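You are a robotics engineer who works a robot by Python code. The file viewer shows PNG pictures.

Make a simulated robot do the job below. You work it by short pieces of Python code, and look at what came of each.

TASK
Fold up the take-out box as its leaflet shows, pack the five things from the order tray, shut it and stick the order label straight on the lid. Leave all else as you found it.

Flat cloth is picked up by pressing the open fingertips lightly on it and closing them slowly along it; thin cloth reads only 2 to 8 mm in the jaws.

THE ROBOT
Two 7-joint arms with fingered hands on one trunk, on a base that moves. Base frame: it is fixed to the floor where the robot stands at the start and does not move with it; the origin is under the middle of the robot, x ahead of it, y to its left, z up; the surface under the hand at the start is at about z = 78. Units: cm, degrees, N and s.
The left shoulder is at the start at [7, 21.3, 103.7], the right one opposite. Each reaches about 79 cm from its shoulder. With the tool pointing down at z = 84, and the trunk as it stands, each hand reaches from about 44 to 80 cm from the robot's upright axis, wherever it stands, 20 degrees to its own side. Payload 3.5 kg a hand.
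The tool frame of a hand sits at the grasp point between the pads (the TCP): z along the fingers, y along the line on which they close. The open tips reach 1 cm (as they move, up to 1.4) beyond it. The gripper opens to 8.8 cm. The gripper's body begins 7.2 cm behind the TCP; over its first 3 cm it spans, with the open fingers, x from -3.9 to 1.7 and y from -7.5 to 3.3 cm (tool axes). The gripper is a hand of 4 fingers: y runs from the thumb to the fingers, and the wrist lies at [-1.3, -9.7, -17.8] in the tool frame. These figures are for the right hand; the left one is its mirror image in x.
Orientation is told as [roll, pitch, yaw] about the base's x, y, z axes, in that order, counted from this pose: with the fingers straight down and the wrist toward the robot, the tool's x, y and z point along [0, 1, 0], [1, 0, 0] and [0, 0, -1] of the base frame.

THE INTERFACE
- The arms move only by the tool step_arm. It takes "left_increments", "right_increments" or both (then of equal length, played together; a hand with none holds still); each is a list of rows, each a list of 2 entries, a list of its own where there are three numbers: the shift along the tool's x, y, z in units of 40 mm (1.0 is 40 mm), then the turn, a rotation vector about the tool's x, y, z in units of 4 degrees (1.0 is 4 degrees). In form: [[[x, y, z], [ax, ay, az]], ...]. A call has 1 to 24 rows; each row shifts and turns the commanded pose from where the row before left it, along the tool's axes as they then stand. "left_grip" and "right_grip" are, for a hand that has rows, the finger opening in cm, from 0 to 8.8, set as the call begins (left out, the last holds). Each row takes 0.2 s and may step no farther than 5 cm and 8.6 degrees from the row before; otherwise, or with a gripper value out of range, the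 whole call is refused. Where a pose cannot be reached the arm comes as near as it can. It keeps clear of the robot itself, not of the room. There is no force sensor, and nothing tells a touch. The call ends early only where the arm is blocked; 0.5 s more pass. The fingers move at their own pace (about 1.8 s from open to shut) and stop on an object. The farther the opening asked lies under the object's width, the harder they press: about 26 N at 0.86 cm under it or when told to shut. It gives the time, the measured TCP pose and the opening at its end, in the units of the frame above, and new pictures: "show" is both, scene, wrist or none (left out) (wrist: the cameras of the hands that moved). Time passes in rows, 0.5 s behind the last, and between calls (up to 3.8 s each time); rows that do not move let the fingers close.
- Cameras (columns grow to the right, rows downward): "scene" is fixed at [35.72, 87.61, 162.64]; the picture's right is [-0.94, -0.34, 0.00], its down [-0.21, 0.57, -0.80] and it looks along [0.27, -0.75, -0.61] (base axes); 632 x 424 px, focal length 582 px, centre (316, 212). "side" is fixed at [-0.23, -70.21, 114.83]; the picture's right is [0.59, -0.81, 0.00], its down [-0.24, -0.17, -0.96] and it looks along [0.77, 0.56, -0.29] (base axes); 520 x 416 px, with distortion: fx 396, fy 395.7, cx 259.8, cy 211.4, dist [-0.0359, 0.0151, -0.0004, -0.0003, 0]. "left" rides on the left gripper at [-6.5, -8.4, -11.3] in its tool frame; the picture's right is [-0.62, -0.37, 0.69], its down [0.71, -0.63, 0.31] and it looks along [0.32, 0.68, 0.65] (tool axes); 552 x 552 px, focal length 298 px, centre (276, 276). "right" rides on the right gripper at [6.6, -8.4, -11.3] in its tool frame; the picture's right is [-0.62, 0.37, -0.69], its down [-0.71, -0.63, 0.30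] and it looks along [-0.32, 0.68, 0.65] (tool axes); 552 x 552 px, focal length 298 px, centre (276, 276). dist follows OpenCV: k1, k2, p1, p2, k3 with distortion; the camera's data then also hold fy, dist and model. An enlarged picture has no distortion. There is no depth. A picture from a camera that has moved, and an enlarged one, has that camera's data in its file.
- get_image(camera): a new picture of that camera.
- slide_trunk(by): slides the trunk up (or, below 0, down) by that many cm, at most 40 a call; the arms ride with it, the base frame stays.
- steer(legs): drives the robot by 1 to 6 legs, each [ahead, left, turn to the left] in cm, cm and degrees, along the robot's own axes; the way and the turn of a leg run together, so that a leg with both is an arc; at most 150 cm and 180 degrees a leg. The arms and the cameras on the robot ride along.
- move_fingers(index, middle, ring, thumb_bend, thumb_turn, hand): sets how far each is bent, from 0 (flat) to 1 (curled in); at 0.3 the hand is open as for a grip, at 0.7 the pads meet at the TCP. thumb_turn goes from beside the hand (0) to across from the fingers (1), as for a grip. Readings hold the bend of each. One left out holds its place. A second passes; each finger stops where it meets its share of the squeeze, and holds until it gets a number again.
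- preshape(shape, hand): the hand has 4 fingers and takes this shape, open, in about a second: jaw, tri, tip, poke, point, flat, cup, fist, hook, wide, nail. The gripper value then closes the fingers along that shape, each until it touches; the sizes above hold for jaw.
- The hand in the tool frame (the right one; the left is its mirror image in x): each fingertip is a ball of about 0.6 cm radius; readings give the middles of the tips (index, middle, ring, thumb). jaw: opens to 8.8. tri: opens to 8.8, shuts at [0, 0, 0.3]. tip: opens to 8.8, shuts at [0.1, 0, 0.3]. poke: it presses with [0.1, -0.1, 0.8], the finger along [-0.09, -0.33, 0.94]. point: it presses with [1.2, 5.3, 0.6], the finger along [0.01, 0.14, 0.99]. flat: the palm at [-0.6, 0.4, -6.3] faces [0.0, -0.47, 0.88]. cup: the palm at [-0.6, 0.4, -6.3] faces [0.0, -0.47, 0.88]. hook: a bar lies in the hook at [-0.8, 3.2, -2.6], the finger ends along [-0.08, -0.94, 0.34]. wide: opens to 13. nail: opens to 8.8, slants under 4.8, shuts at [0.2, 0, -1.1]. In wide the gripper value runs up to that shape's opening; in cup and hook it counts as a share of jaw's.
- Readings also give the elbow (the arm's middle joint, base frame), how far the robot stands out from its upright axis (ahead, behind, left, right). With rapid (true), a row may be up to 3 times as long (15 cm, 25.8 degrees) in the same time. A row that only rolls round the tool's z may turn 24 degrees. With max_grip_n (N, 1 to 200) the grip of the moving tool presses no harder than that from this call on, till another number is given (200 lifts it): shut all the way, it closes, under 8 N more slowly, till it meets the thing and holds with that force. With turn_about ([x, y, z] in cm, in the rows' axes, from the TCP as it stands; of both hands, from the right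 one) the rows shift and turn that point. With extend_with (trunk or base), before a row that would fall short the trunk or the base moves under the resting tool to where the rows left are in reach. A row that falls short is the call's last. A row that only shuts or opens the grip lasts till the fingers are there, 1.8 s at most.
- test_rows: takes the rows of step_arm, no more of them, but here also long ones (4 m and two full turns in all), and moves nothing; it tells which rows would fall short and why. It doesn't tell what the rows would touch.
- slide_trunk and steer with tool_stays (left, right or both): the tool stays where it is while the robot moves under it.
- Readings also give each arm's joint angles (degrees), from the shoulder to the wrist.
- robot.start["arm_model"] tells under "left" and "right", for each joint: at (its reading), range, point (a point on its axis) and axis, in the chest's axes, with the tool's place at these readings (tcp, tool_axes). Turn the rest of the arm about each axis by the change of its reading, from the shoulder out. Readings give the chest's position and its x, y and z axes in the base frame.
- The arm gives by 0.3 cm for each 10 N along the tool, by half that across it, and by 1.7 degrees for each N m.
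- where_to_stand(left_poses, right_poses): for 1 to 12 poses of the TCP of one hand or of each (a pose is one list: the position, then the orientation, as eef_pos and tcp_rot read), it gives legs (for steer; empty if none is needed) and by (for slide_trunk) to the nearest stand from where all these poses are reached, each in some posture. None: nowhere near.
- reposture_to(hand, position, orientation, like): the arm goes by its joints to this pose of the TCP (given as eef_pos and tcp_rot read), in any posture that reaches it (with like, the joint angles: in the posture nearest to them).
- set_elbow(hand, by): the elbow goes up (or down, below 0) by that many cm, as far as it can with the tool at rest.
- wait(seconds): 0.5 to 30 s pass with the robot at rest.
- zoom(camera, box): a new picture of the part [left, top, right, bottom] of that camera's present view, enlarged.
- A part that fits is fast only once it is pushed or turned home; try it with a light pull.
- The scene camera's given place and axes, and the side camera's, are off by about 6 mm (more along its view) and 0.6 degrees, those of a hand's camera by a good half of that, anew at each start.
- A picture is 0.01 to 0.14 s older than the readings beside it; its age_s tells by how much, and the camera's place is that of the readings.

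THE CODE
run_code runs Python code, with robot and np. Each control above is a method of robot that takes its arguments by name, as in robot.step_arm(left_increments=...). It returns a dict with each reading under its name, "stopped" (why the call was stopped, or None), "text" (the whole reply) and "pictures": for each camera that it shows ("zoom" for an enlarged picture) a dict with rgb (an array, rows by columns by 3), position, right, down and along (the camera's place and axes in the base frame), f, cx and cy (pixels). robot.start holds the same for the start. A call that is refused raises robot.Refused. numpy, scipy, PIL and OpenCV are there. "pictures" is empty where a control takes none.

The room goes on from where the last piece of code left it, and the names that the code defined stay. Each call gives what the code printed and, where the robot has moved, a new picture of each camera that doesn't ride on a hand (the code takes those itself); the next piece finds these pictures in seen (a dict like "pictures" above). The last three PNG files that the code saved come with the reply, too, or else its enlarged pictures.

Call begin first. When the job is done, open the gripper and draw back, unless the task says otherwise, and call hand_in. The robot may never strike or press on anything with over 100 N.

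Request:
begin()

```text
The code runs in /workdir/runs/start0.
time_s: 0.0
left_eef_pos: [56.3, -1.08, 106.42]
left_tcp_rot: [0.1, 0.1, 0.1]
left_opening: 8.77
left_shape: jaw
left_bend: [0.3, 0.3, 0.3, 0.3, 0.97]
left_fingertips: [[-0.48, 4.93, 0.24], [0.91, 5.04, 0.23], [2.3, 5.02, 0.0], [-0.01, -4.98, 0.12]]
left_joint angles: [153.3, -10.5, 37.2, 75.3, 37.3, -37.8, 1.9]
left_elbow: [22.06, 14.35, 128.34]
right_eef_pos: [39.83, -39.65, 99.11]
right_tcp_rot: [0.1, 0.1, 0.0]
right_opening: 8.75
right_shape: jaw
right_bend: [0.3, 0.3, 0.3, 0.3, 0.97]
right_fingertips: [[0.52, 4.94, 0.2], [-0.86, 5.0, 0.33], [-2.26, 5.09, 0.01], [-0.02, -5.02, 0.06]]
right_joint angles: [169.9, -0.7, -53.7, 122.6, -39.3, -20.0, -26.8]
right_elbow: [13.62, -23.23, 132.42]
trunk travel left (down, up): [-60.0, 24.0]
robot x, y, heading: [-0.29, -0.26, -0.1]
stands out: [62.7, 26.5, 27.4, 45.7]
chest position: [0.14, -0.13, 103.64]
chest axes: [[1.0, 0.0, -0.0025], [0.0, 1.0, 0.0012], [0.0025, -0.0012, 1.0]]
at 0 s; pictures: scene, side
```

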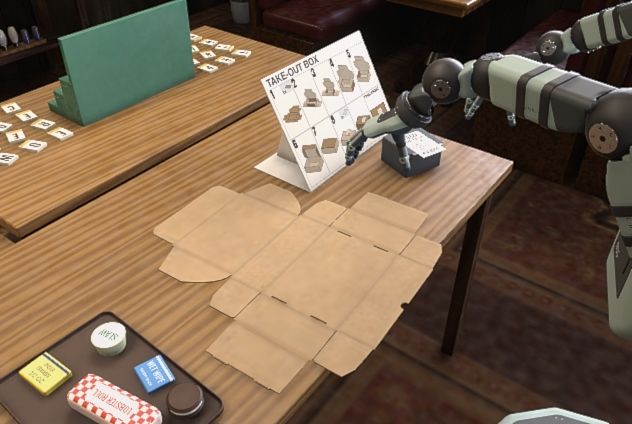

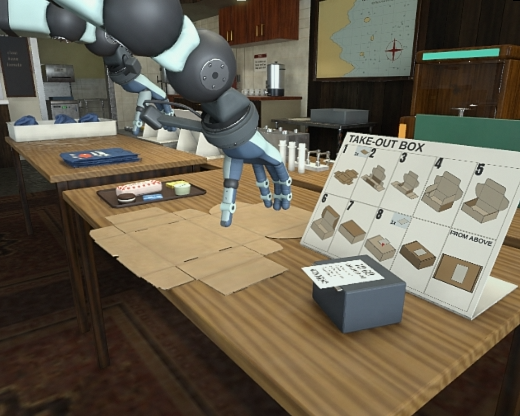

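```python
from PIL import Image
import json
print(robot.start.keys())
print(json.dumps(robot.start['arm_model'])[:3000])
def save(p,name):
    Image.fromarray(p['rgb'].astype('uint8')).save(name)
r=robot.zoom(camera='side',box=[295,125,520,325]); print(r['text']); print(r['pictures']['zoom']['rgb'].shape)
save(r['pictures']['zoom'],'a.png')
r=robot.get_image(camera='right'); save(r['pictures']['right'],'b.png')
r=robot.get_image(camera='left'); save(r['pictures']['left'],'c.png')
```

```text
dict_keys(['stopped', 'text', 'time_s', 'left_eef_pos', 'left_tcp_rot', 'left_opening', 'left_shape', 'left_bend', 'left_fingertips', 'left_joint angles', 'left_elbow', 'right_eef_pos', 'right_tcp_rot', 'right_opening', 'right_shape', 'right_bend', 'right_fingertips', 'right_joint angles', 'right_elbow', 'trunk travel left (down, up)', 'robot x, y, heading', 'stands out', 'chest position', 'chest axes', 'pictures', 'arm_model'])
{"left": {"at": [153.28, -10.53, 37.2, 75.33, 37.25, -37.82, 1.92], "range": [[-66.0, 170.0], [-23.0, 147.0], [-147.0, 147.0], [2.0, 144.0], [-84.0, 84.0], [-115.0, 115.0], [-172.0, 172.0]], "point": [[6.74, 14.67, 0.01], [6.74, 21.42, 0.01], [10.64, 19.81, 7.79], [21.64, 14.33, 24.64], [39.07, 0.49, 22.63], [46.05, 0.34, 20.76], [49.38, 0.33, 16.38]], "axis": [[0.0, -1.0, 0.0012], [-0.8943, 0.0006, 0.4475], [-0.4399, 0.1817, -0.8794], [0.6059, 0.7829, -0.1413], [0.2577, -0.0251, 0.9659], [-0.0266, -0.9995, -0.0188], [-0.6049, 0.0011, 0.7963]], "slides": [false, false, false, false, false, false, false], "tcp": [55.81, -0.95, 3.02], "tool_axes": [[0.0, 1.0, -0.0014], [1.0, 0.0, 0.0039], [0.0039, -0.0014, -1.0]]}, "right": {"at": [169.86, -0.66, -53.66, 122.58, -39.35, -19.96, -26.82], "range": [[-66.0, 170.0], [-23.0, 147.0], [-147.0, 147.0], [2.0, 144.0], [-84.0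, 84.0], [-115.0, 115.0], [-172.0, 172.0]], "point": [[6.74, -14.41, 0.05], [6.74, -21.16, 0.06], [8.28, -21.05, 8.78], [13.56, -23.11, 28.85], [23.75, -39.53, 17.62], [29.61, -40.65, 13.55], [32.94, -40.66, 9.17]], "axis": [[0.0, -1.0, 0.0012], [0.9848, -0.0002, -0.1737], [0.1737, 0.0128, 0.9847], [0.7921, 0.5923, -0.1474], [-0.4614, 0.423, -0.7799], [-0.3592, -0.8928, -0.2717], [0.6049, -0.0011, -0.7963]], "slides": [false, false, false, false, false, false, false], "tcp": [39.37, -39.42, -4.2], "tool_axes": [[0.0, 1.0, -0.0014], [1.0, 0.0, 0.0039], [0.0039, -0.0014, -1.0]]}}
2.05 times; it has an f, cx and cy of its own
(417, 520, 3)
at 0 s; pictures: a.png, b.png, c.png
```

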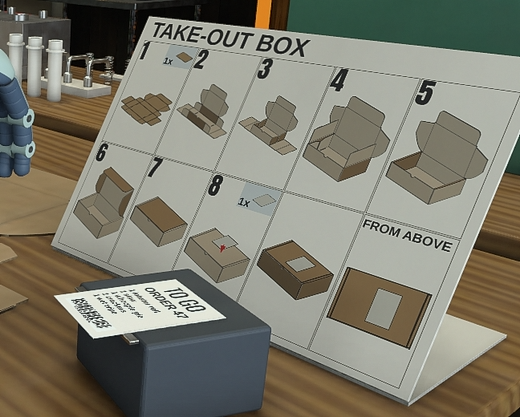

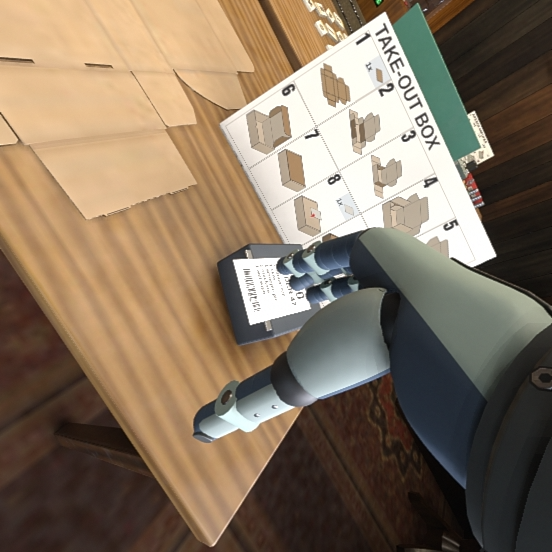

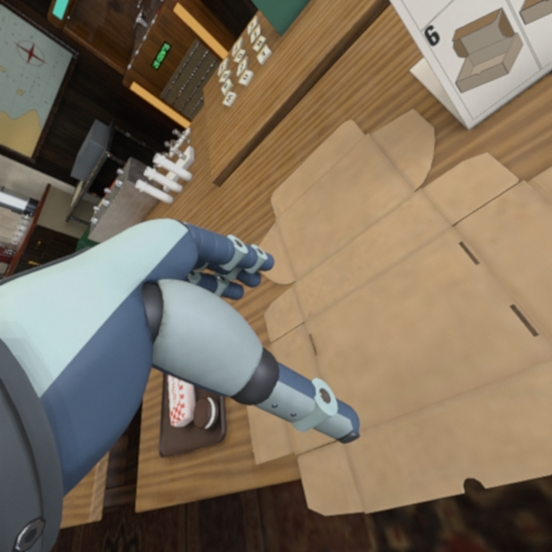

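```python
def zm(cam,box,name,scale=1):
    r=robot.zoom(camera=cam,box=box); p=r['pictures']['zoom']
    im=Image.fromarray(p['rgb'].astype('uint8'))
    if scale!=1: im=im.resize((int(im.width*scale),int(im.height*scale)),Image.LANCZOS)
    im.save(name); return p
zm('side',[330,140,425,216],'a.png',2)
zm('side',[420,155,515,231],'b.png',2)
zm('side',[312,185,422,273],'c.png',2)
```

```text
at 0 s; pictures: a.png, b.png, c.png
```

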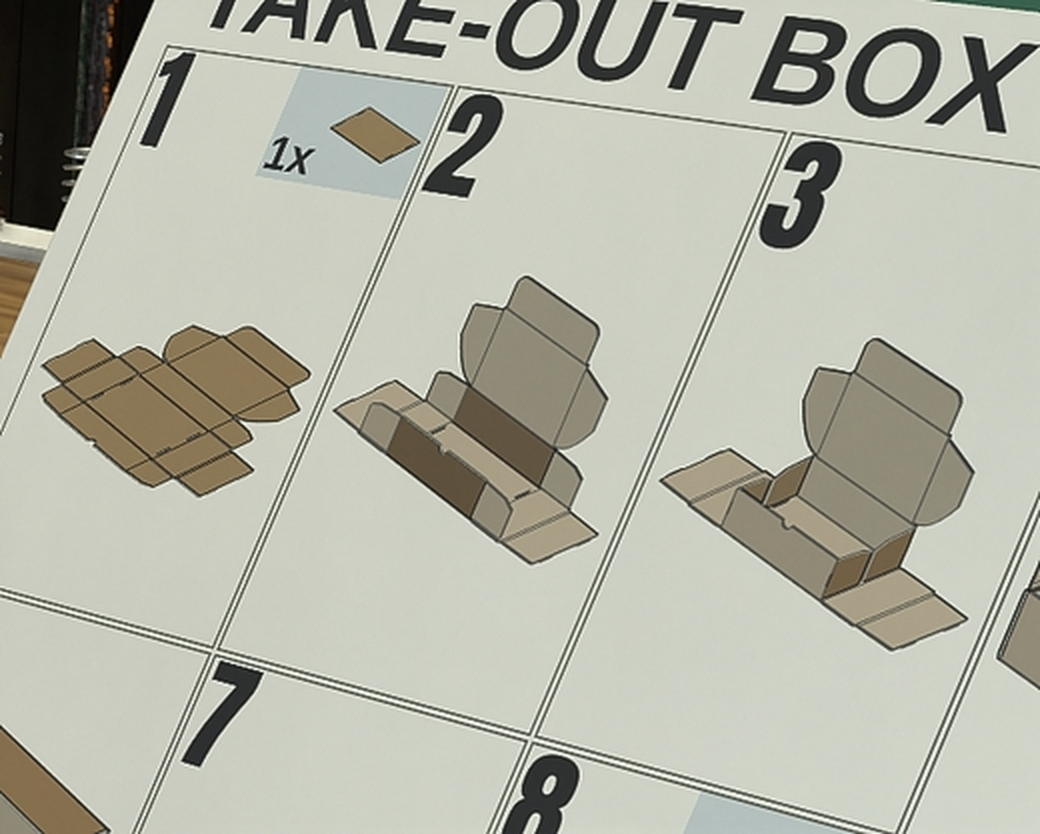

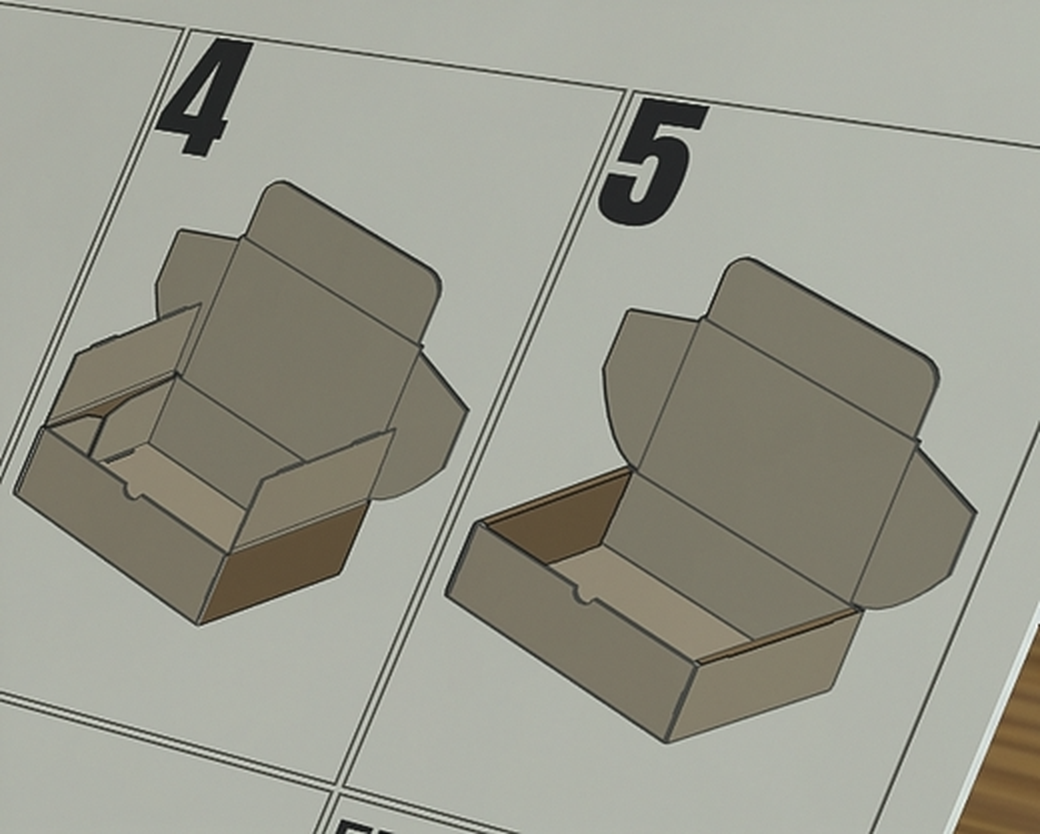

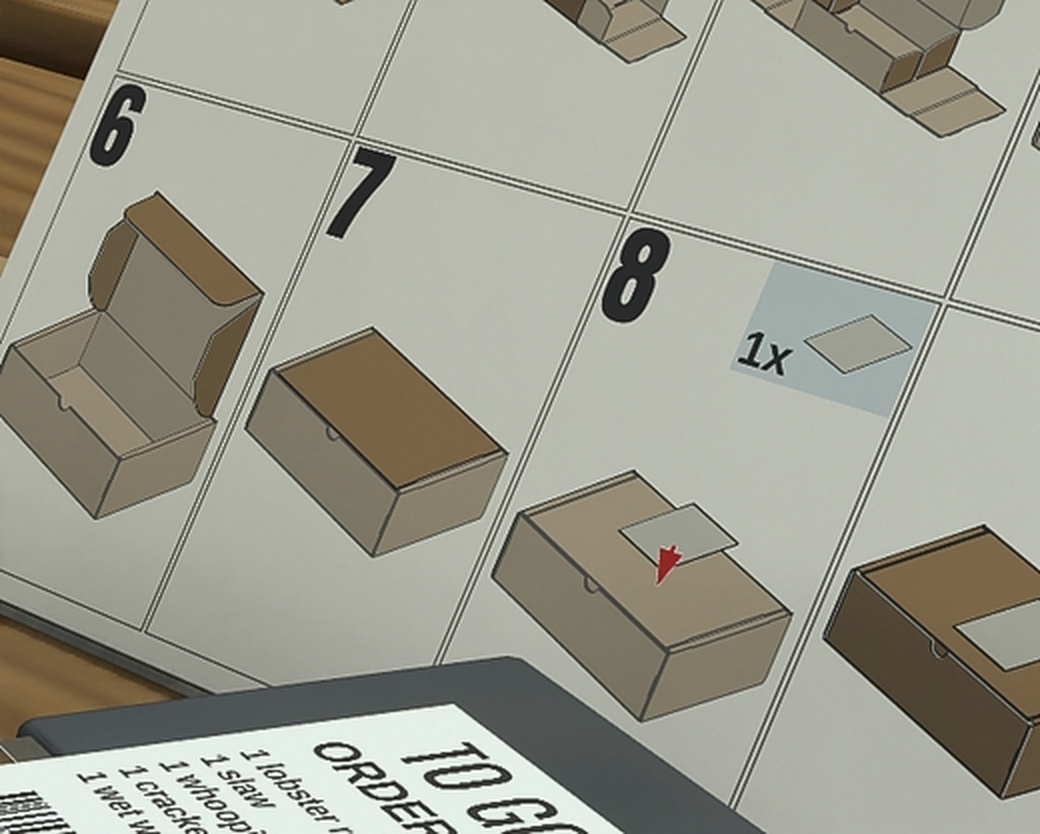

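```python
zm('side',[395,215,500,310],'a.png',2)
zm('scene',[130,160,470,400],'b.png',2)
zm('scene',[0,290,230,424],'c.png',2)
```

```text
at 0 s; pictures: a.png, b.png, c.png
```

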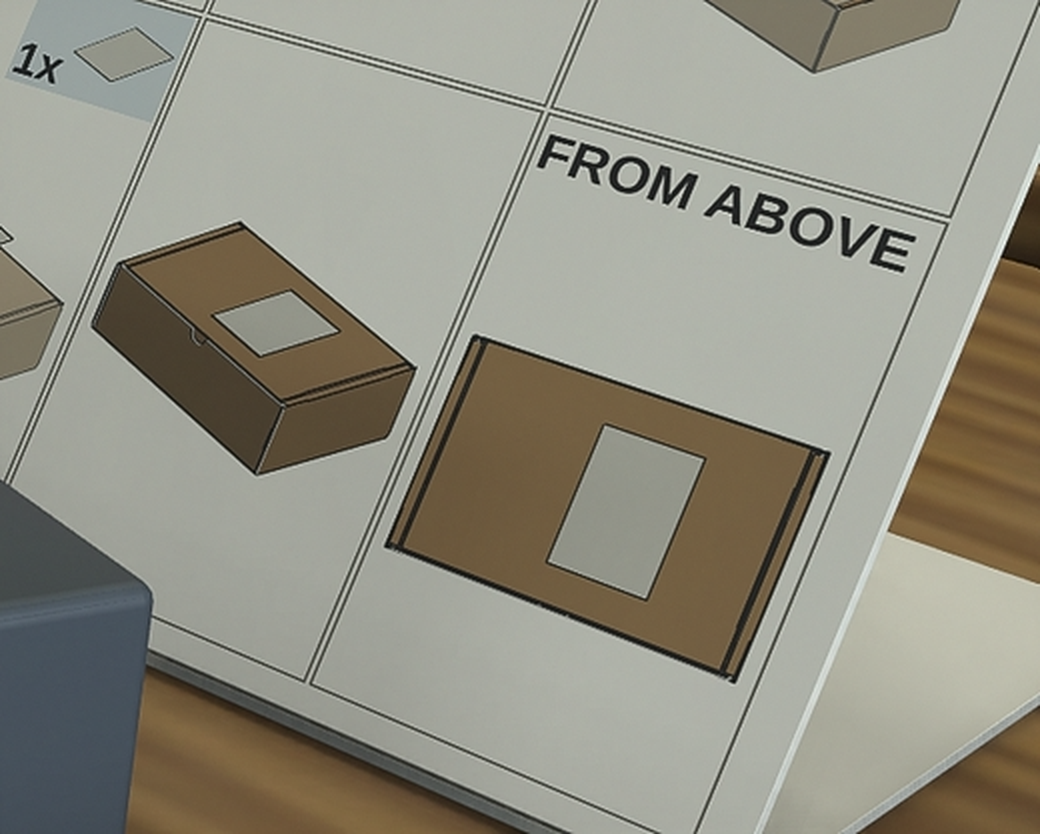

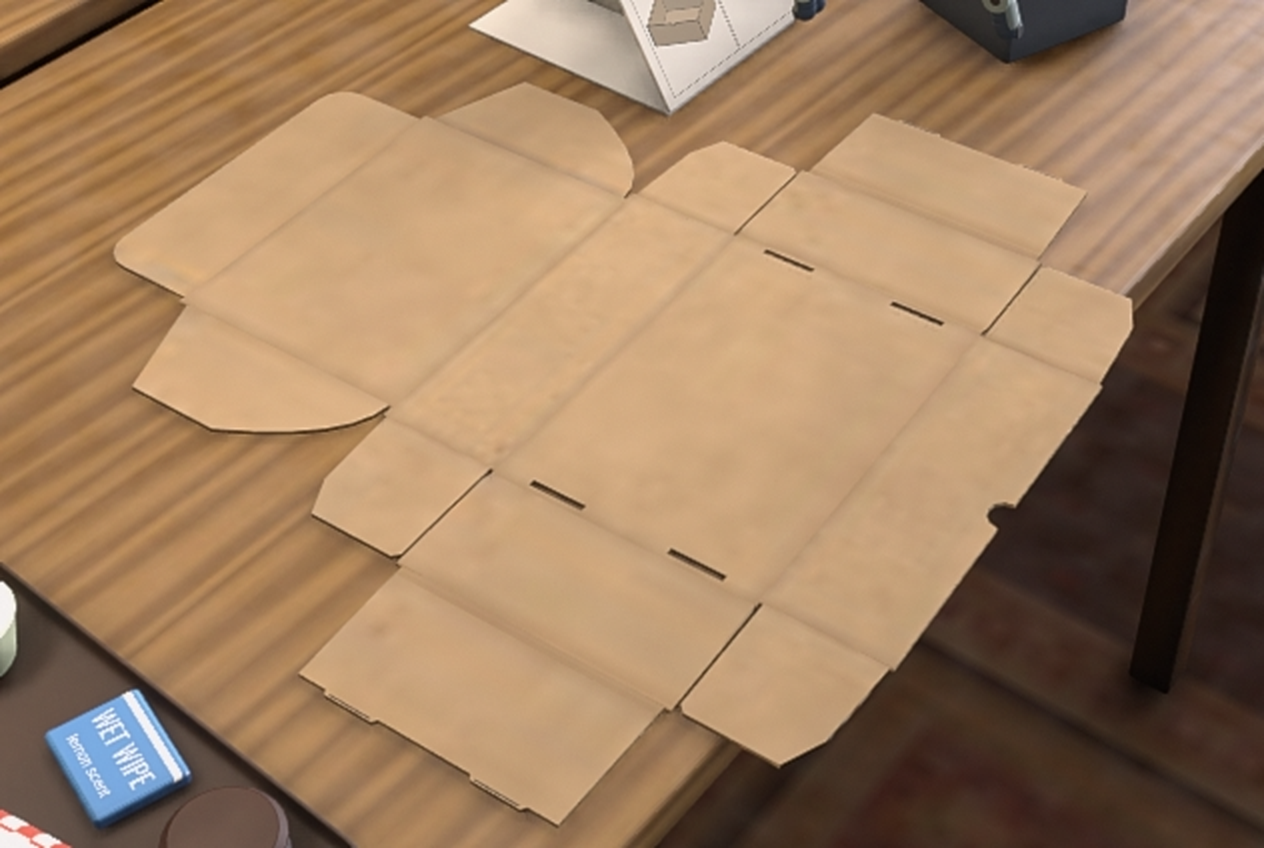

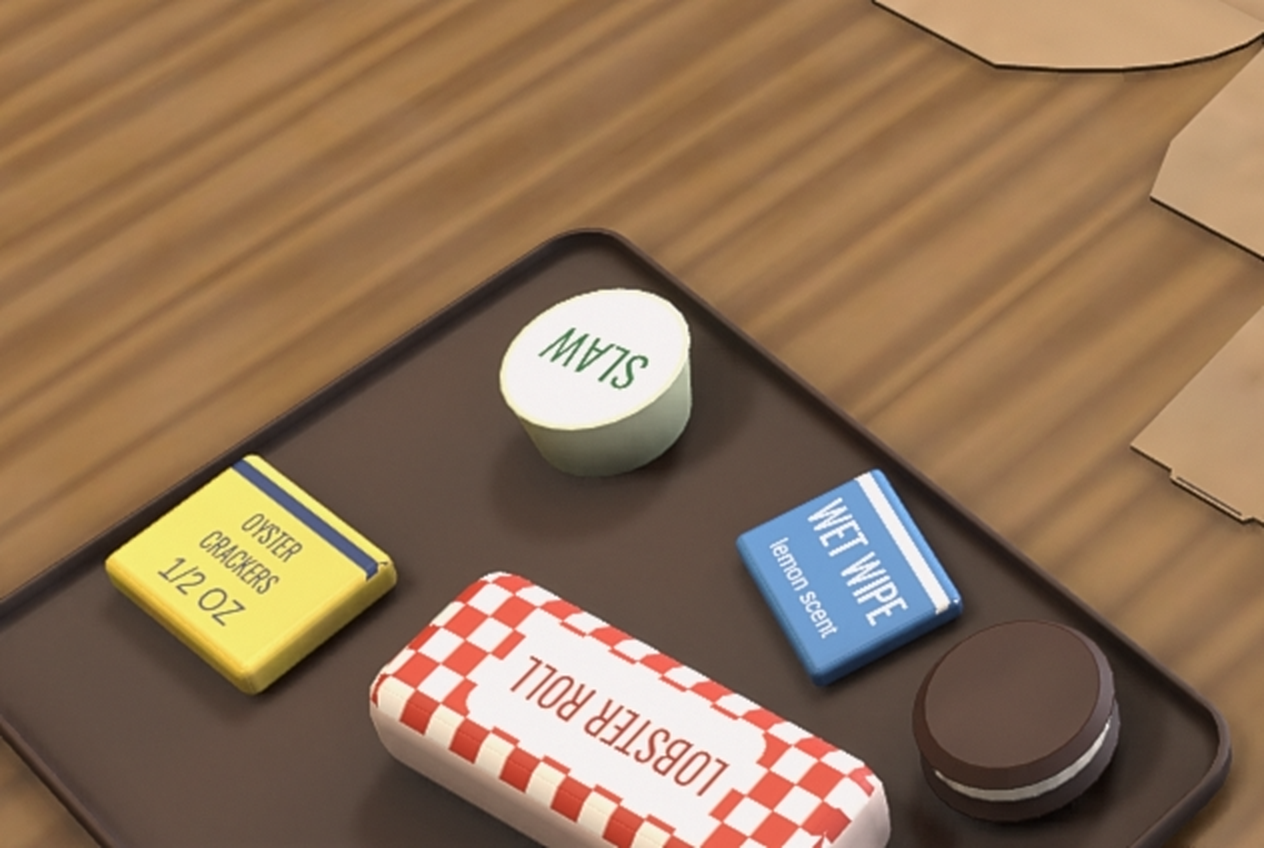

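```python
import cv2, time
from scipy.spatial.transform import Rotation as Rot
np.set_printoptions(precision=2,suppress=True,linewidth=160)
def ray(p,u,v):
    if 'dist' in p and p['dist'] is not None and np.any(np.array(p['dist'])!=0):
        K=np.array([[p['f'],0,p['cx']],[0,p.get('fy',p['f']),p['cy']],[0,0,1.]])
        x,y=cv2.undistortPoints(np.array([[[u,v]]],float),K,np.array(p['dist'],float))[0,0]
    else:
        x=(u-p['cx'])/p['f']; y=(v-p['cy'])/p['f']
    d=np.array(p['along'])+x*np.array(p['right'])+y*np.array(p['down'])
    return np.array(p['position'],float),d/np.linalg.norm(d)
def onz(p,u,v,z):
    o,d=ray(p,u,v); return o+d*(z-o[2])/d[2]
def proj(p,X):
    X=np.atleast_2d(np.array(X,float))-np.array(p['position'])
    z=X@np.array(p['along']); x=X@np.array(p['right'])/z; y=X@np.array(p['down'])/z
    if 'dist' in p and p['dist'] is not None:
        k1,k2,p1,p2,k3=p['dist']; r2=x*x+y*y; s=1+k1*r2+k2*r2*r2+k3*r2**3
        x,y=x*s+2*p1*x*y+p2*(r2+2*x*x), y*s+p1*(r2+2*y*y)+2*p2*x*y
    return np.stack([p['cx']+p['f']*x,p['cy']+p.get('fy',p['f'])*y],1)
def tri(*obs):
    A=np.zeros((3,3));b=np.zeros(3);R=[]
    for p,u,v in obs:
        o,d=ray(p,u,v);M=np.eye(3)-np.outer(d,d);A+=M;b+=M@o;R.append((M,o))
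    X=np.linalg.solve(A,b); return X,[round(float(np.linalg.norm(M@(X-o))),2) for M,o in R]
def ortho(p,x0,x1,y0,y1,z,s=15,grid=5):
    # top view: up=+x, left=+y
    xs=np.arange(x1,x0,-1/s); ys=np.arange(y1,y0,-1/s)
    Y,X=np.meshgrid(ys,xs)
    uv=proj(p,np.stack([X.ravel(),Y.ravel(),np.full(X.size,z)],1)).astype('float32')
    im=cv2.remap(np.ascontiguousarray(p['rgb']).astype('uint8'),uv[:,0].reshape(X.shape)-0.5,uv[:,1].reshape(X.shape)-0.5,cv2.INTER_CUBIC)
    if grid:
        ov=im.copy()
        for x in np.arange(np.ceil(x0/grid)*grid,x1,grid):
            r=int(round((x1-x)*s)); cv2.line(ov,(0,r),(im.shape[1],r),(0,255,255),1); cv2.putText(im,'%g'%x,(2,r-2),0,0.4,(255,255,255),1); cv2.putText(ov,'%g'%x,(2,r-2),0,0.4,(255,255,255),1)
        for y in np.arange(np.ceil(y0/grid)*grid,y1,grid):
            c=int(round((y1-y)*s)); cv2.line(ov,(c,0),(c,im.shape[0]),(0,255,255),1); cv2.putText(im,'%g'%y,(c+2,12),0,0.4,(255,255,255),1); cv2.putText(ov,'%g'%y,(c+2,12),0,0.4,(255,255,255),1)
        im=cv2.addWeighted(ov,0.3,im,0.7,0)
    return im
def sv(im,name): Image.fromarray(im).save(name)
def img(cam): return robot.get_image(camera=cam)['pictures'][cam]
def zoomp(cam,box): return robot.zoom(camera=cam,box=[int(b) for b in box])['pictures']['zoom']
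pz=zoomp('scene',[130,160,470,400]); pl0=img('left'); pr0=img('right'); ps0=img('side')
print({k:v for k,v in pz.items() if k!='rgb'}); print({k:v for k,v in ps0.items() if k!='rgb'}); print({k:v for k,v in pl0.items() if k!='rgb'})
sv(ortho(pz,35,100,-25,45,78.2),'a.png'); sv(ortho(pl0,35,100,-25,45,78.2),'b.png'); sv(ortho(pr0,35,100,-60,10,78.2),'c.png')
```

```text
{'position': array([ 35.72,  87.61, 162.64]), 'right': array([-0.94, -0.34,  0.  ]), 'down': array([-0.21,  0.57, -0.8 ]), 'along': array([ 0.27, -0.75, -0.61]), 'f': 1029.0, 'cx': 344.3, 'cy': 91.9, 'age_s': 0.027}
{'position': array([ -0.23, -70.21, 114.83]), 'right': array([ 0.59, -0.81,  0.  ]), 'down': array([-0.24, -0.17, -0.96]), 'along': array([ 0.77,  0.56, -0.29]), 'f': 396.0, 'cx': 259.8, 'cy': 211.4, 'fy': 395.7, 'dist': array([-0.04,  0.02, -0.  , -0.  ,  0.  ]), 'model': 'radial', 'age_s': 0.034}
{'position': array([ 47.72,  -7.77, 117.66]), 'right': array([-0.37, -0.62, -0.69]), 'down': array([-0.63,  0.71, -0.3 ]), 'along': array([ 0.68,  0.33, -0.65]), 'f': 297.5, 'cx': 276.0, 'cy': 276.0, 'age_s': 0.041}
at 0 s; pictures: a.png, b.png, c.png
```

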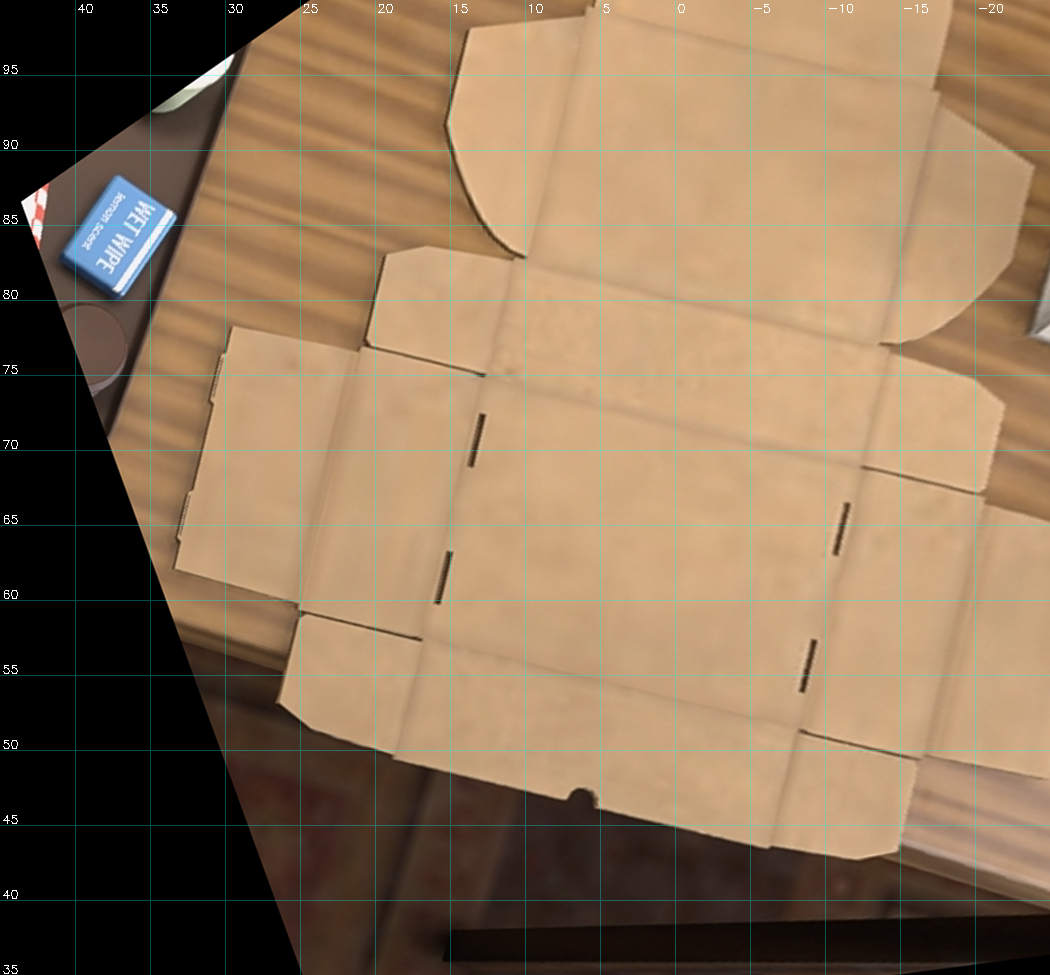

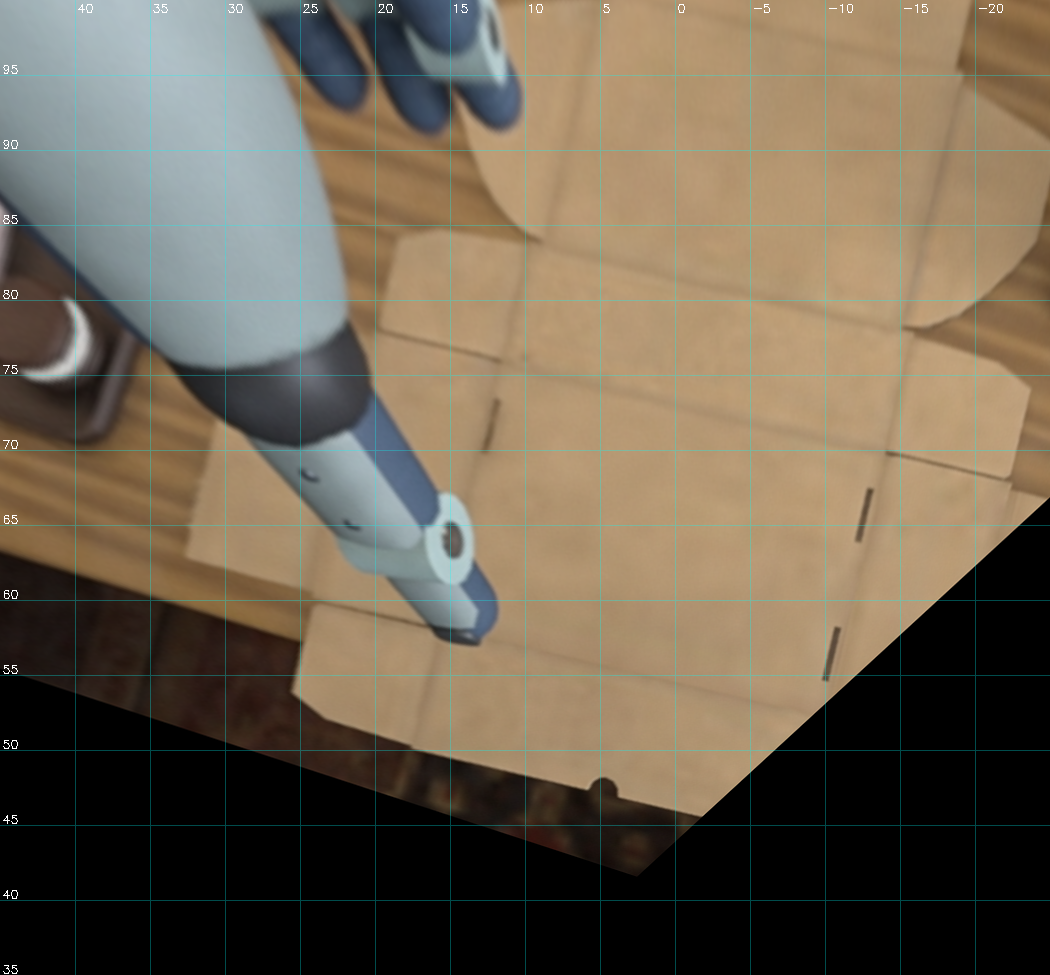

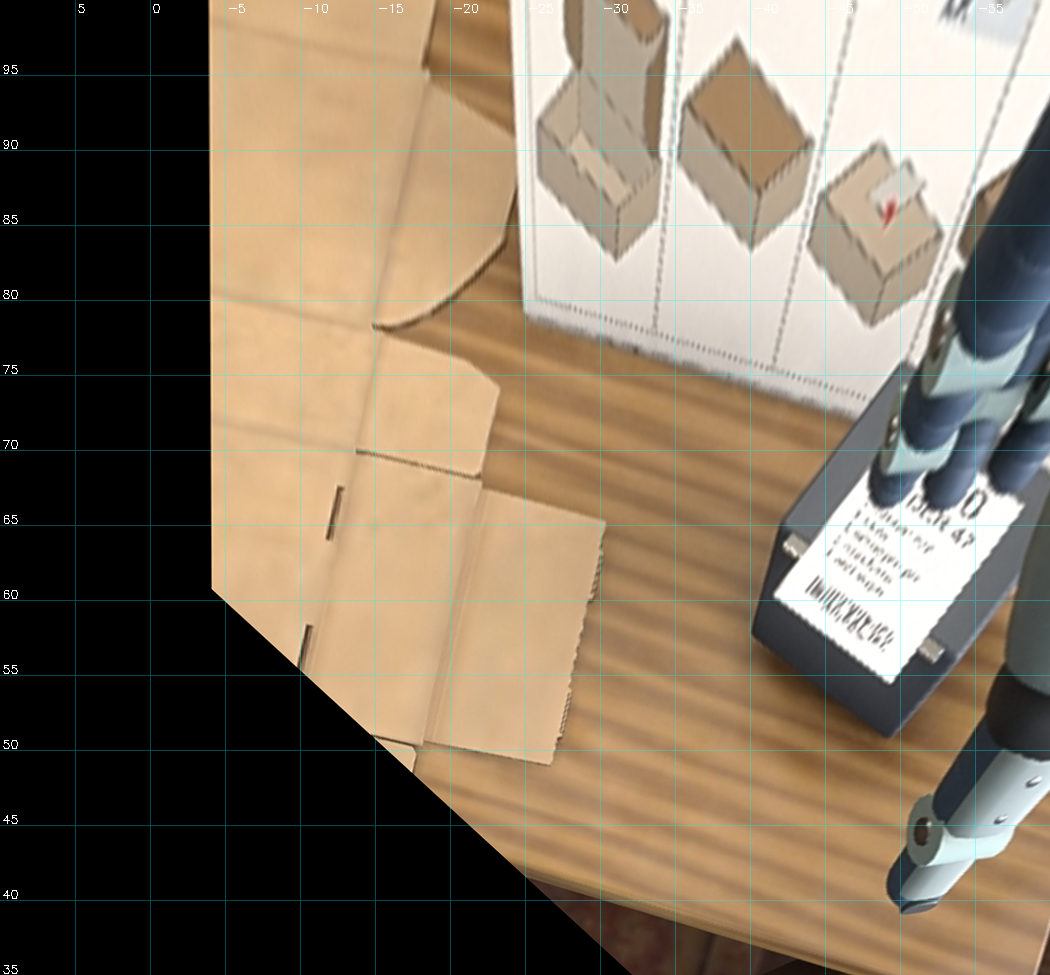

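```python
zm('side',[80,190,300,310],'a.png',2)
zm('side',[150,235,300,310],'b.png',2)
zm('side',[285,240,415,345],'c.png',2)
import os; print(os.cpu_count())
```

```text
2
at 0 s; pictures: a.png, b.png, c.png
```

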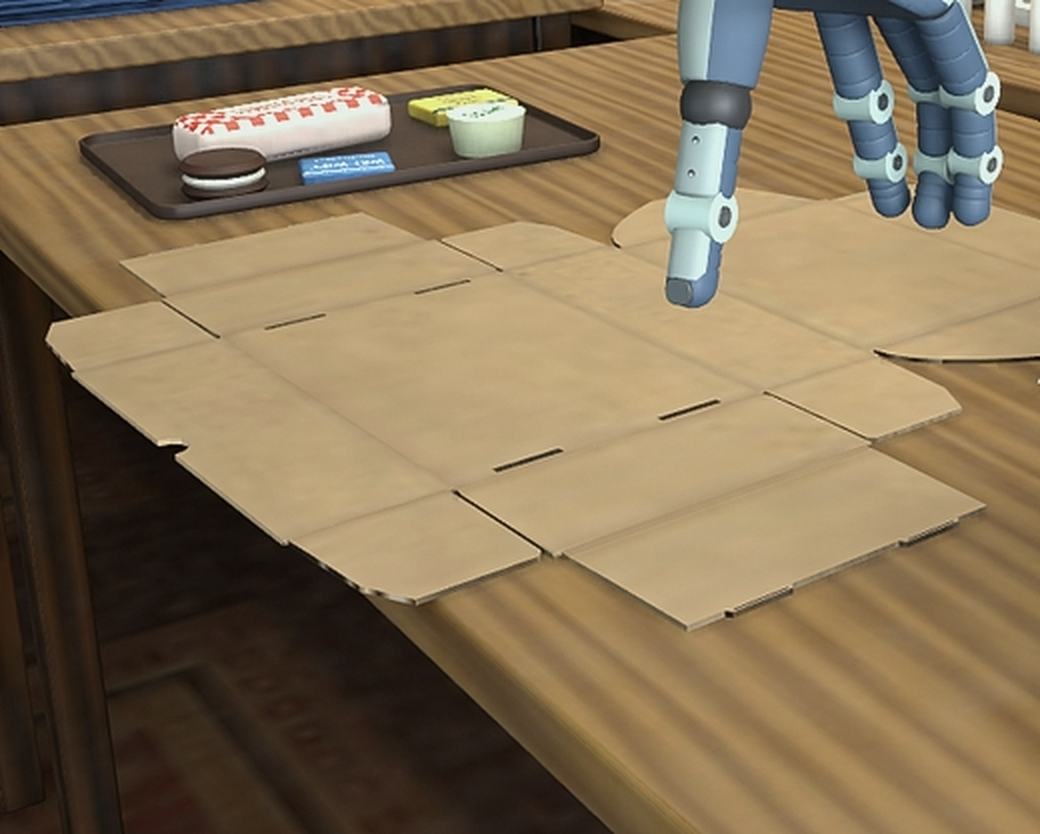

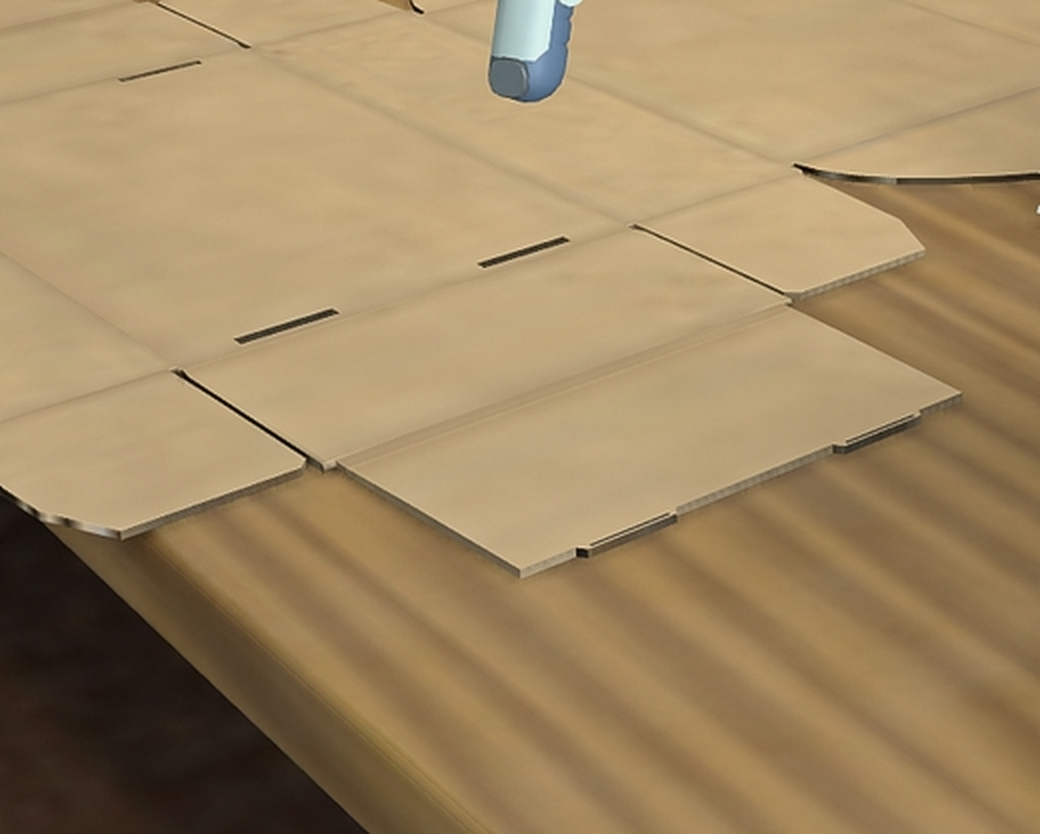

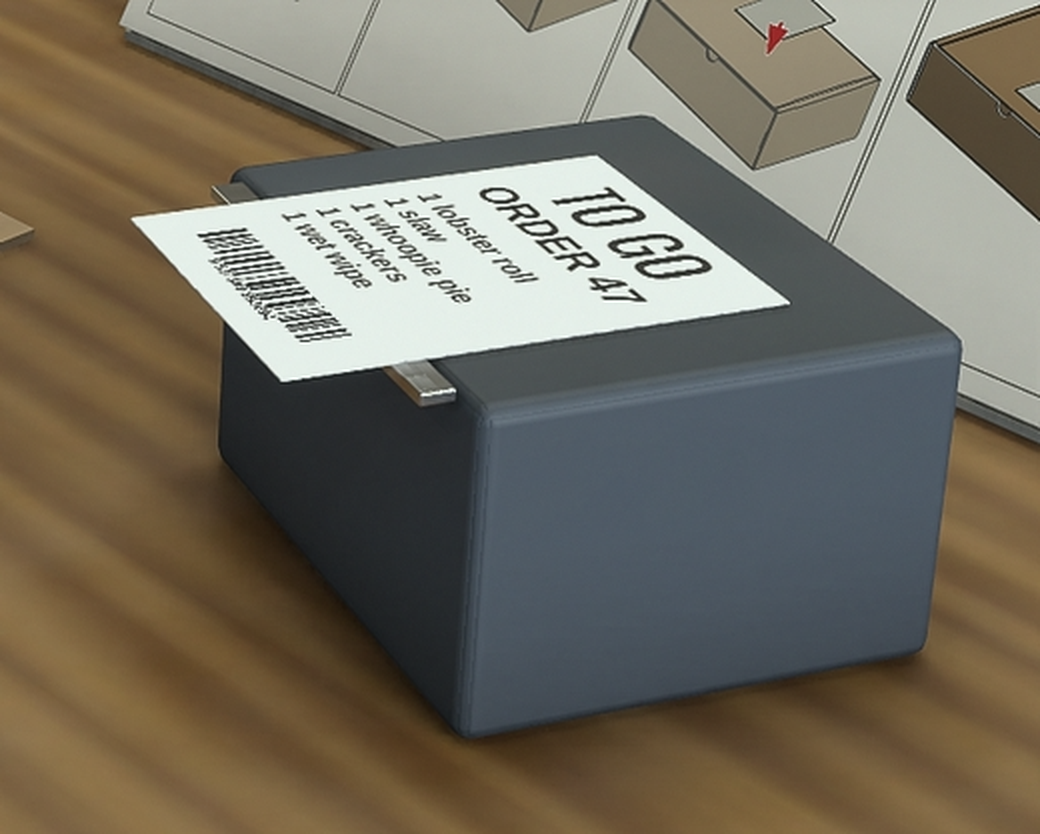

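```python
R0=np.array([[0,1,0],[1,0,0],[0,0,-1.]]).T
def RPY(r,p,y): return Rot.from_euler('xyz',[r,p,y],degrees=True).as_matrix()@R0
def toRPY(R): return Rot.from_matrix(R@R0.T).as_euler('xyz',degrees=True)
def rv(ax,deg): 
    ax=np.array(ax,float); return Rot.from_rotvec(ax/np.linalg.norm(ax)*np.radians(deg)).as_matrix()
class St: pass
S=St(); S.r=robot.start; S.cmd={}
def meas(h,r=None):
    r=r or S.r; return np.array(r[h+'_eef_pos'],float),RPY(*r[h+'_tcp_rot'])
def sync(h=None):
    for k in ([h] if h else ['left','right']): S.cmd[k]=meas(k)
sync()
def upd(r):
    if 'left_eef_pos' in r: S.r=r
    return r
def interp(A,B,n):
    w=Rot.from_matrix(A[1].T@B[1]).as_rotvec()
    return [(A[0]+(B[0]-A[0])*t, A[1]@Rot.from_rotvec(w*t).as_matrix()) for t in np.arange(1,n+1)/n]
def nsteps(A,B,v,w):
    return max(1,int(np.ceil(max(np.linalg.norm(B[0]-A[0])/v, np.degrees(Rot.from_matrix(A[1].T@B[1]).magnitude())/w)-1e-6)))
def rows_of(A,poses):
    rows=[]
    for B in poses:
        d=A[1].T@(B[0]-A[0])/4; w=np.degrees(Rot.from_matrix(A[1].T@B[1]).as_rotvec())/4
        rows.append([[float(x) for x in d],[float(x) for x in w]]); A=B
    return rows
def status(hs=('left','right')):
    for h in hs:
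        p,R=meas(h); c=S.cmd[h]
        print(h,'pos',p,'rpy',np.array(S.r[h+'_tcp_rot']),'err',p-c[0],'%.1fdeg'%np.degrees(Rot.from_matrix(c[1].T@R).magnitude()),'open',S.r[h+'_opening'],'q',np.round(S.r[h+'_joint angles']).astype(int))
def play(left=None,right=None,quiet=False,**kw):
    # left/right: lists of absolute poses, one per row
    n=max(len(left or []),len(right or []))
    P={}
    for h,l in (('left',left),('right',right)):
        if l: P[h]=list(l)+[l[-1]]*(n-len(l))
    for i in range(0,n,24):
        a=dict(kw)
        for h in P: a[h+'_increments']=rows_of(S.cmd[h],P[h][i:i+24])
        r=upd(robot.step_arm(**a))
        for h in P: S.cmd[h]=P[h][min(i+23,n-1)]
        if r['stopped']:
            print('STOPPED:',r['stopped']); print(r['text'][:600]); status(P.keys())
            for h in P: sync(h)
            return False
    if not quiet: status(P.keys())
    return True
def way(h,wps,v=3,w=7):
    A=S.cmd[h]; out=[]
    for B in wps:
        B=(np.array(B[0],float),B[1]); out+=interp(A,B,nsteps(A,B,v,w)); A=B
    return out
def go(left=None,right=None,v=3,w=7,**kw):
    T={h:(np.array(t[0],float),t[1]) for h,t in (('left',left),('right',right)) if t is not None}
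    n=max(nsteps(S.cmd[h],T[h],v,w) for h in T)
    return play(**{h:interp(S.cmd[h],T[h],n) for h in T},**kw)
def rel(h,d): return (S.cmd[h][0]+np.array(d,float),S.cmd[h][1])
def tips(h):
    p,R=meas(h); return np.array(S.r[h+'_fingertips'])@R.T+p
def test(h,wps):
    wps=[(np.array(B[0],float),B[1]) for B in wps]
    r=robot.test_rows(**{h+'_increments':rows_of(S.cmd[h],wps)}); print(r['text']); return r
CAL=[]
def calshot(h):
    p=img(h); p['hand']=h; p['tcp']=meas(h); CAL.append(p); return p
calshot('left');calshot('right')
go(left=([58,18,100],RPY(0,10,-15)),right=([52,-18,100],RPY(0,10,-10)))
print(S.r['text'])
save(calshot('left'),'a.png'); save(calshot('right'),'b.png')
```

```text
left pos [ 57.87  17.96 100.03] rpy [  0.    9.9 -15.2] err [-0.13 -0.04  0.03] 0.2deg open 8.77 q [149  13  21  84  23 -39 -27]
right pos [ 52.18 -17.82 100.  ] rpy [ -0.2  10.1 -10. ] err [0.18 0.18 0.  ] 0.2deg open 8.75 q [162 -15 -10 102 -16 -34  21]
time_s: 3.0
left_eef_pos: [57.87, 17.96, 100.03]
left_tcp_rot: [0.0, 9.9, -15.2]
left_opening: 8.77
left_shape: jaw
left_bend: [0.3, 0.3, 0.3, 0.3, 0.97]
left_fingertips: [[-0.48, 4.93, 0.24], [0.91, 5.04, 0.23], [2.3, 5.02, 0.0], [-0.01, -4.98, 0.12]]
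left_joint angles: [148.9, 12.7, 21.1, 83.8, 23.0, -38.8, -27.3]
left_elbow: [24.31, 27.0, 126.82]
right_eef_pos: [52.18, -17.82, 100.0]
right_tcp_rot: [-0.2, 10.1, -10.0]
right_opening: 8.75
right_shape: jaw
right_bend: [0.3, 0.3, 0.3, 0.3, 0.97]
right_fingertips: [[0.52, 4.94, 0.2], [-0.86, 5.0, 0.33], [-2.26, 5.09, 0.01], [-0.02, -5.02, 0.06]]
right_joint angles: [162.4, -15.1, -10.4, 101.8, -16.2, -34.1, 21.1]
right_elbow: [18.46, -14.49, 130.16]
left joints allow a turn about the tool's z of: [60.0, -60.0]
right joints allow a turn about the tool's z of: [10.0, -100.0]
trunk travel left (down, up): [-60.0, 24.0]
robot x, y, heading: [-0.29, -0.26, -0.1]
stands out: [65.0, 26.5, 33.5, 27.8]
chest position: [0.2, 0.07, 103.64]
chest axes: [[1.0, 0.0, -0.003], [0.0, 1.0, -0.0003], [0.003, 0.0003, 1.0]]
at 3 s; pictures: scene, side, a.png, b.png
```

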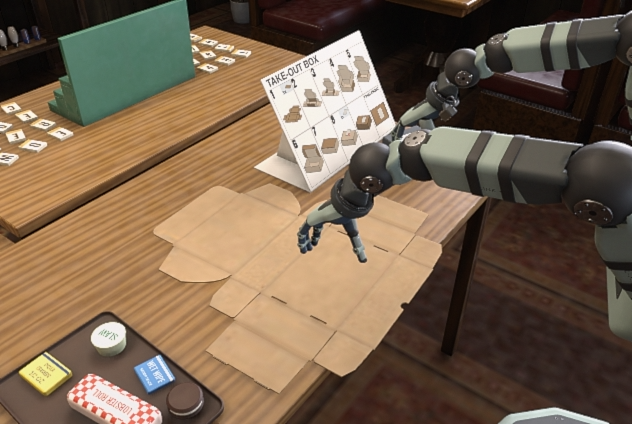

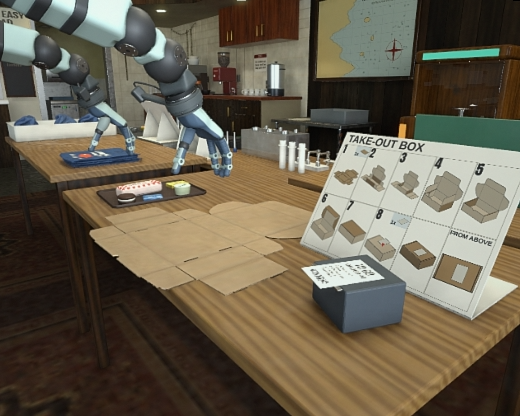

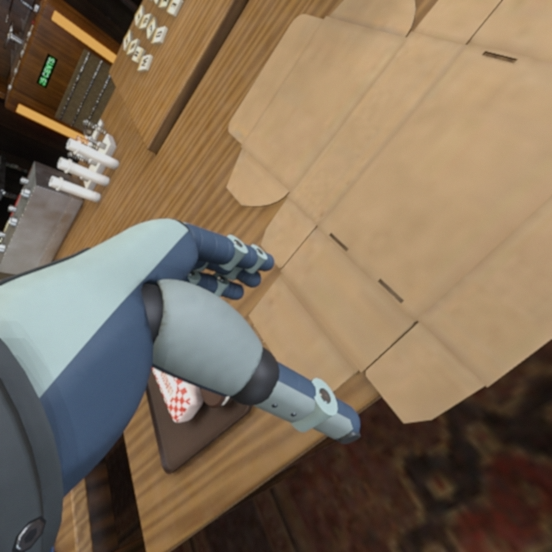

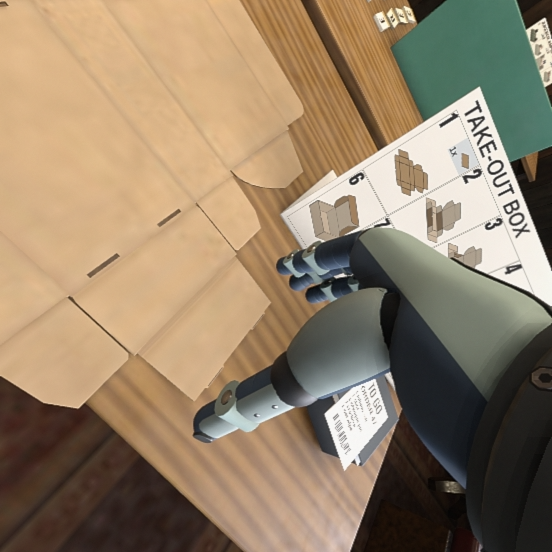

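```python
seq=[(([55,22,103],RPY(0,25,-45)),([50,-22,104],RPY(0,20,25))),
     (([62,25,108],RPY(-15,20,-10)),([55,-22,108],RPY(15,25,0))),
     (([50,22,95],RPY(0,0,-40)),([48,-20,95],RPY(0,0,15))),
     (([66,30,98],RPY(0,10,-65)),([56,-14,100],RPY(0,25,-25))),
     (([60,14,102],RPY(10,25,10)),([52,-22,100],RPY(0,10,50)))]
for L,Rr in seq:
    if not go(left=L,right=Rr): break
    calshot('left'); calshot('right')
ims=[c['rgb'] for c in CAL[4:]]
sv(np.vstack([np.hstack(ims[0::2]),np.hstack(ims[1::2])])[::2,::2].copy(),'a.png')
```

```text
left pos [ 55.03  21.99 102.85] rpy [  0.2  25.  -45.3] err [ 0.03 -0.01 -0.15] 0.4deg open 8.77 q [147   8  10  70  13 -68 -54]
right pos [ 50.01 -21.83 104.02] rpy [-0.3 19.9 25. ] err [0.01 0.17 0.02] 0.3deg open 8.75 q [160  -4 -16  90 -32 -53  -9]
left pos [ 61.99  25.05 107.95] rpy [-14.9  20.  -10.2] err [-0.01  0.05 -0.05] 0.3deg open 8.77 q [128  11  13  27  21 -87 -26]
right pos [ 54.98 -21.86 108.05] rpy [15.1 25.   0. ] err [-0.02  0.14  0.05] 0.1deg open 8.75 q [151  10  -3  67 -20 -71  20]
left pos [49.54 22.06 95.04] rpy [  0.1  -0.1 -39.8] err [-0.46  0.06  0.04] 0.2deg open 8.79 q [155  47  30 111  31 -22 -63]
right pos [ 47.88 -19.8   95.32] rpy [-0.2  0.2 14.9] err [-0.12  0.2   0.32] 0.3deg open 8.78 q [166  -7 -14 123 -24  -9 -13]
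left pos [64.61 29.1  97.69] rpy [  0.2   9.  -62.6] err [-1.39 -0.9  -0.31] 2.6deg open 8.79 q [117  18  22  27  13 -82 -84]
right pos [ 55.77 -14.01 100.03] rpy [  0.   24.9 -25.1] err [-0.23 -0.01  0.03] 0.1deg open 8.78 q [148 -10  -2  76  -8 -61  37]
left pos [ 59.02  13.07 102.  ] rpy [ 9.2 24.7 11.7] err [-0.98 -0.93  0.  ] 2.2deg open 8.79 q [130 -14  11  40  56 -75 -30]
right pos [ 51.91 -22.   100.09] rpy [ 0.   9.7 49.7] err [-0.09  0.    0.09] 0.4deg open 8.78 q [154   3 -18  90 -44 -44 -30]
at 16 s; pictures: scene, side, a.png
```

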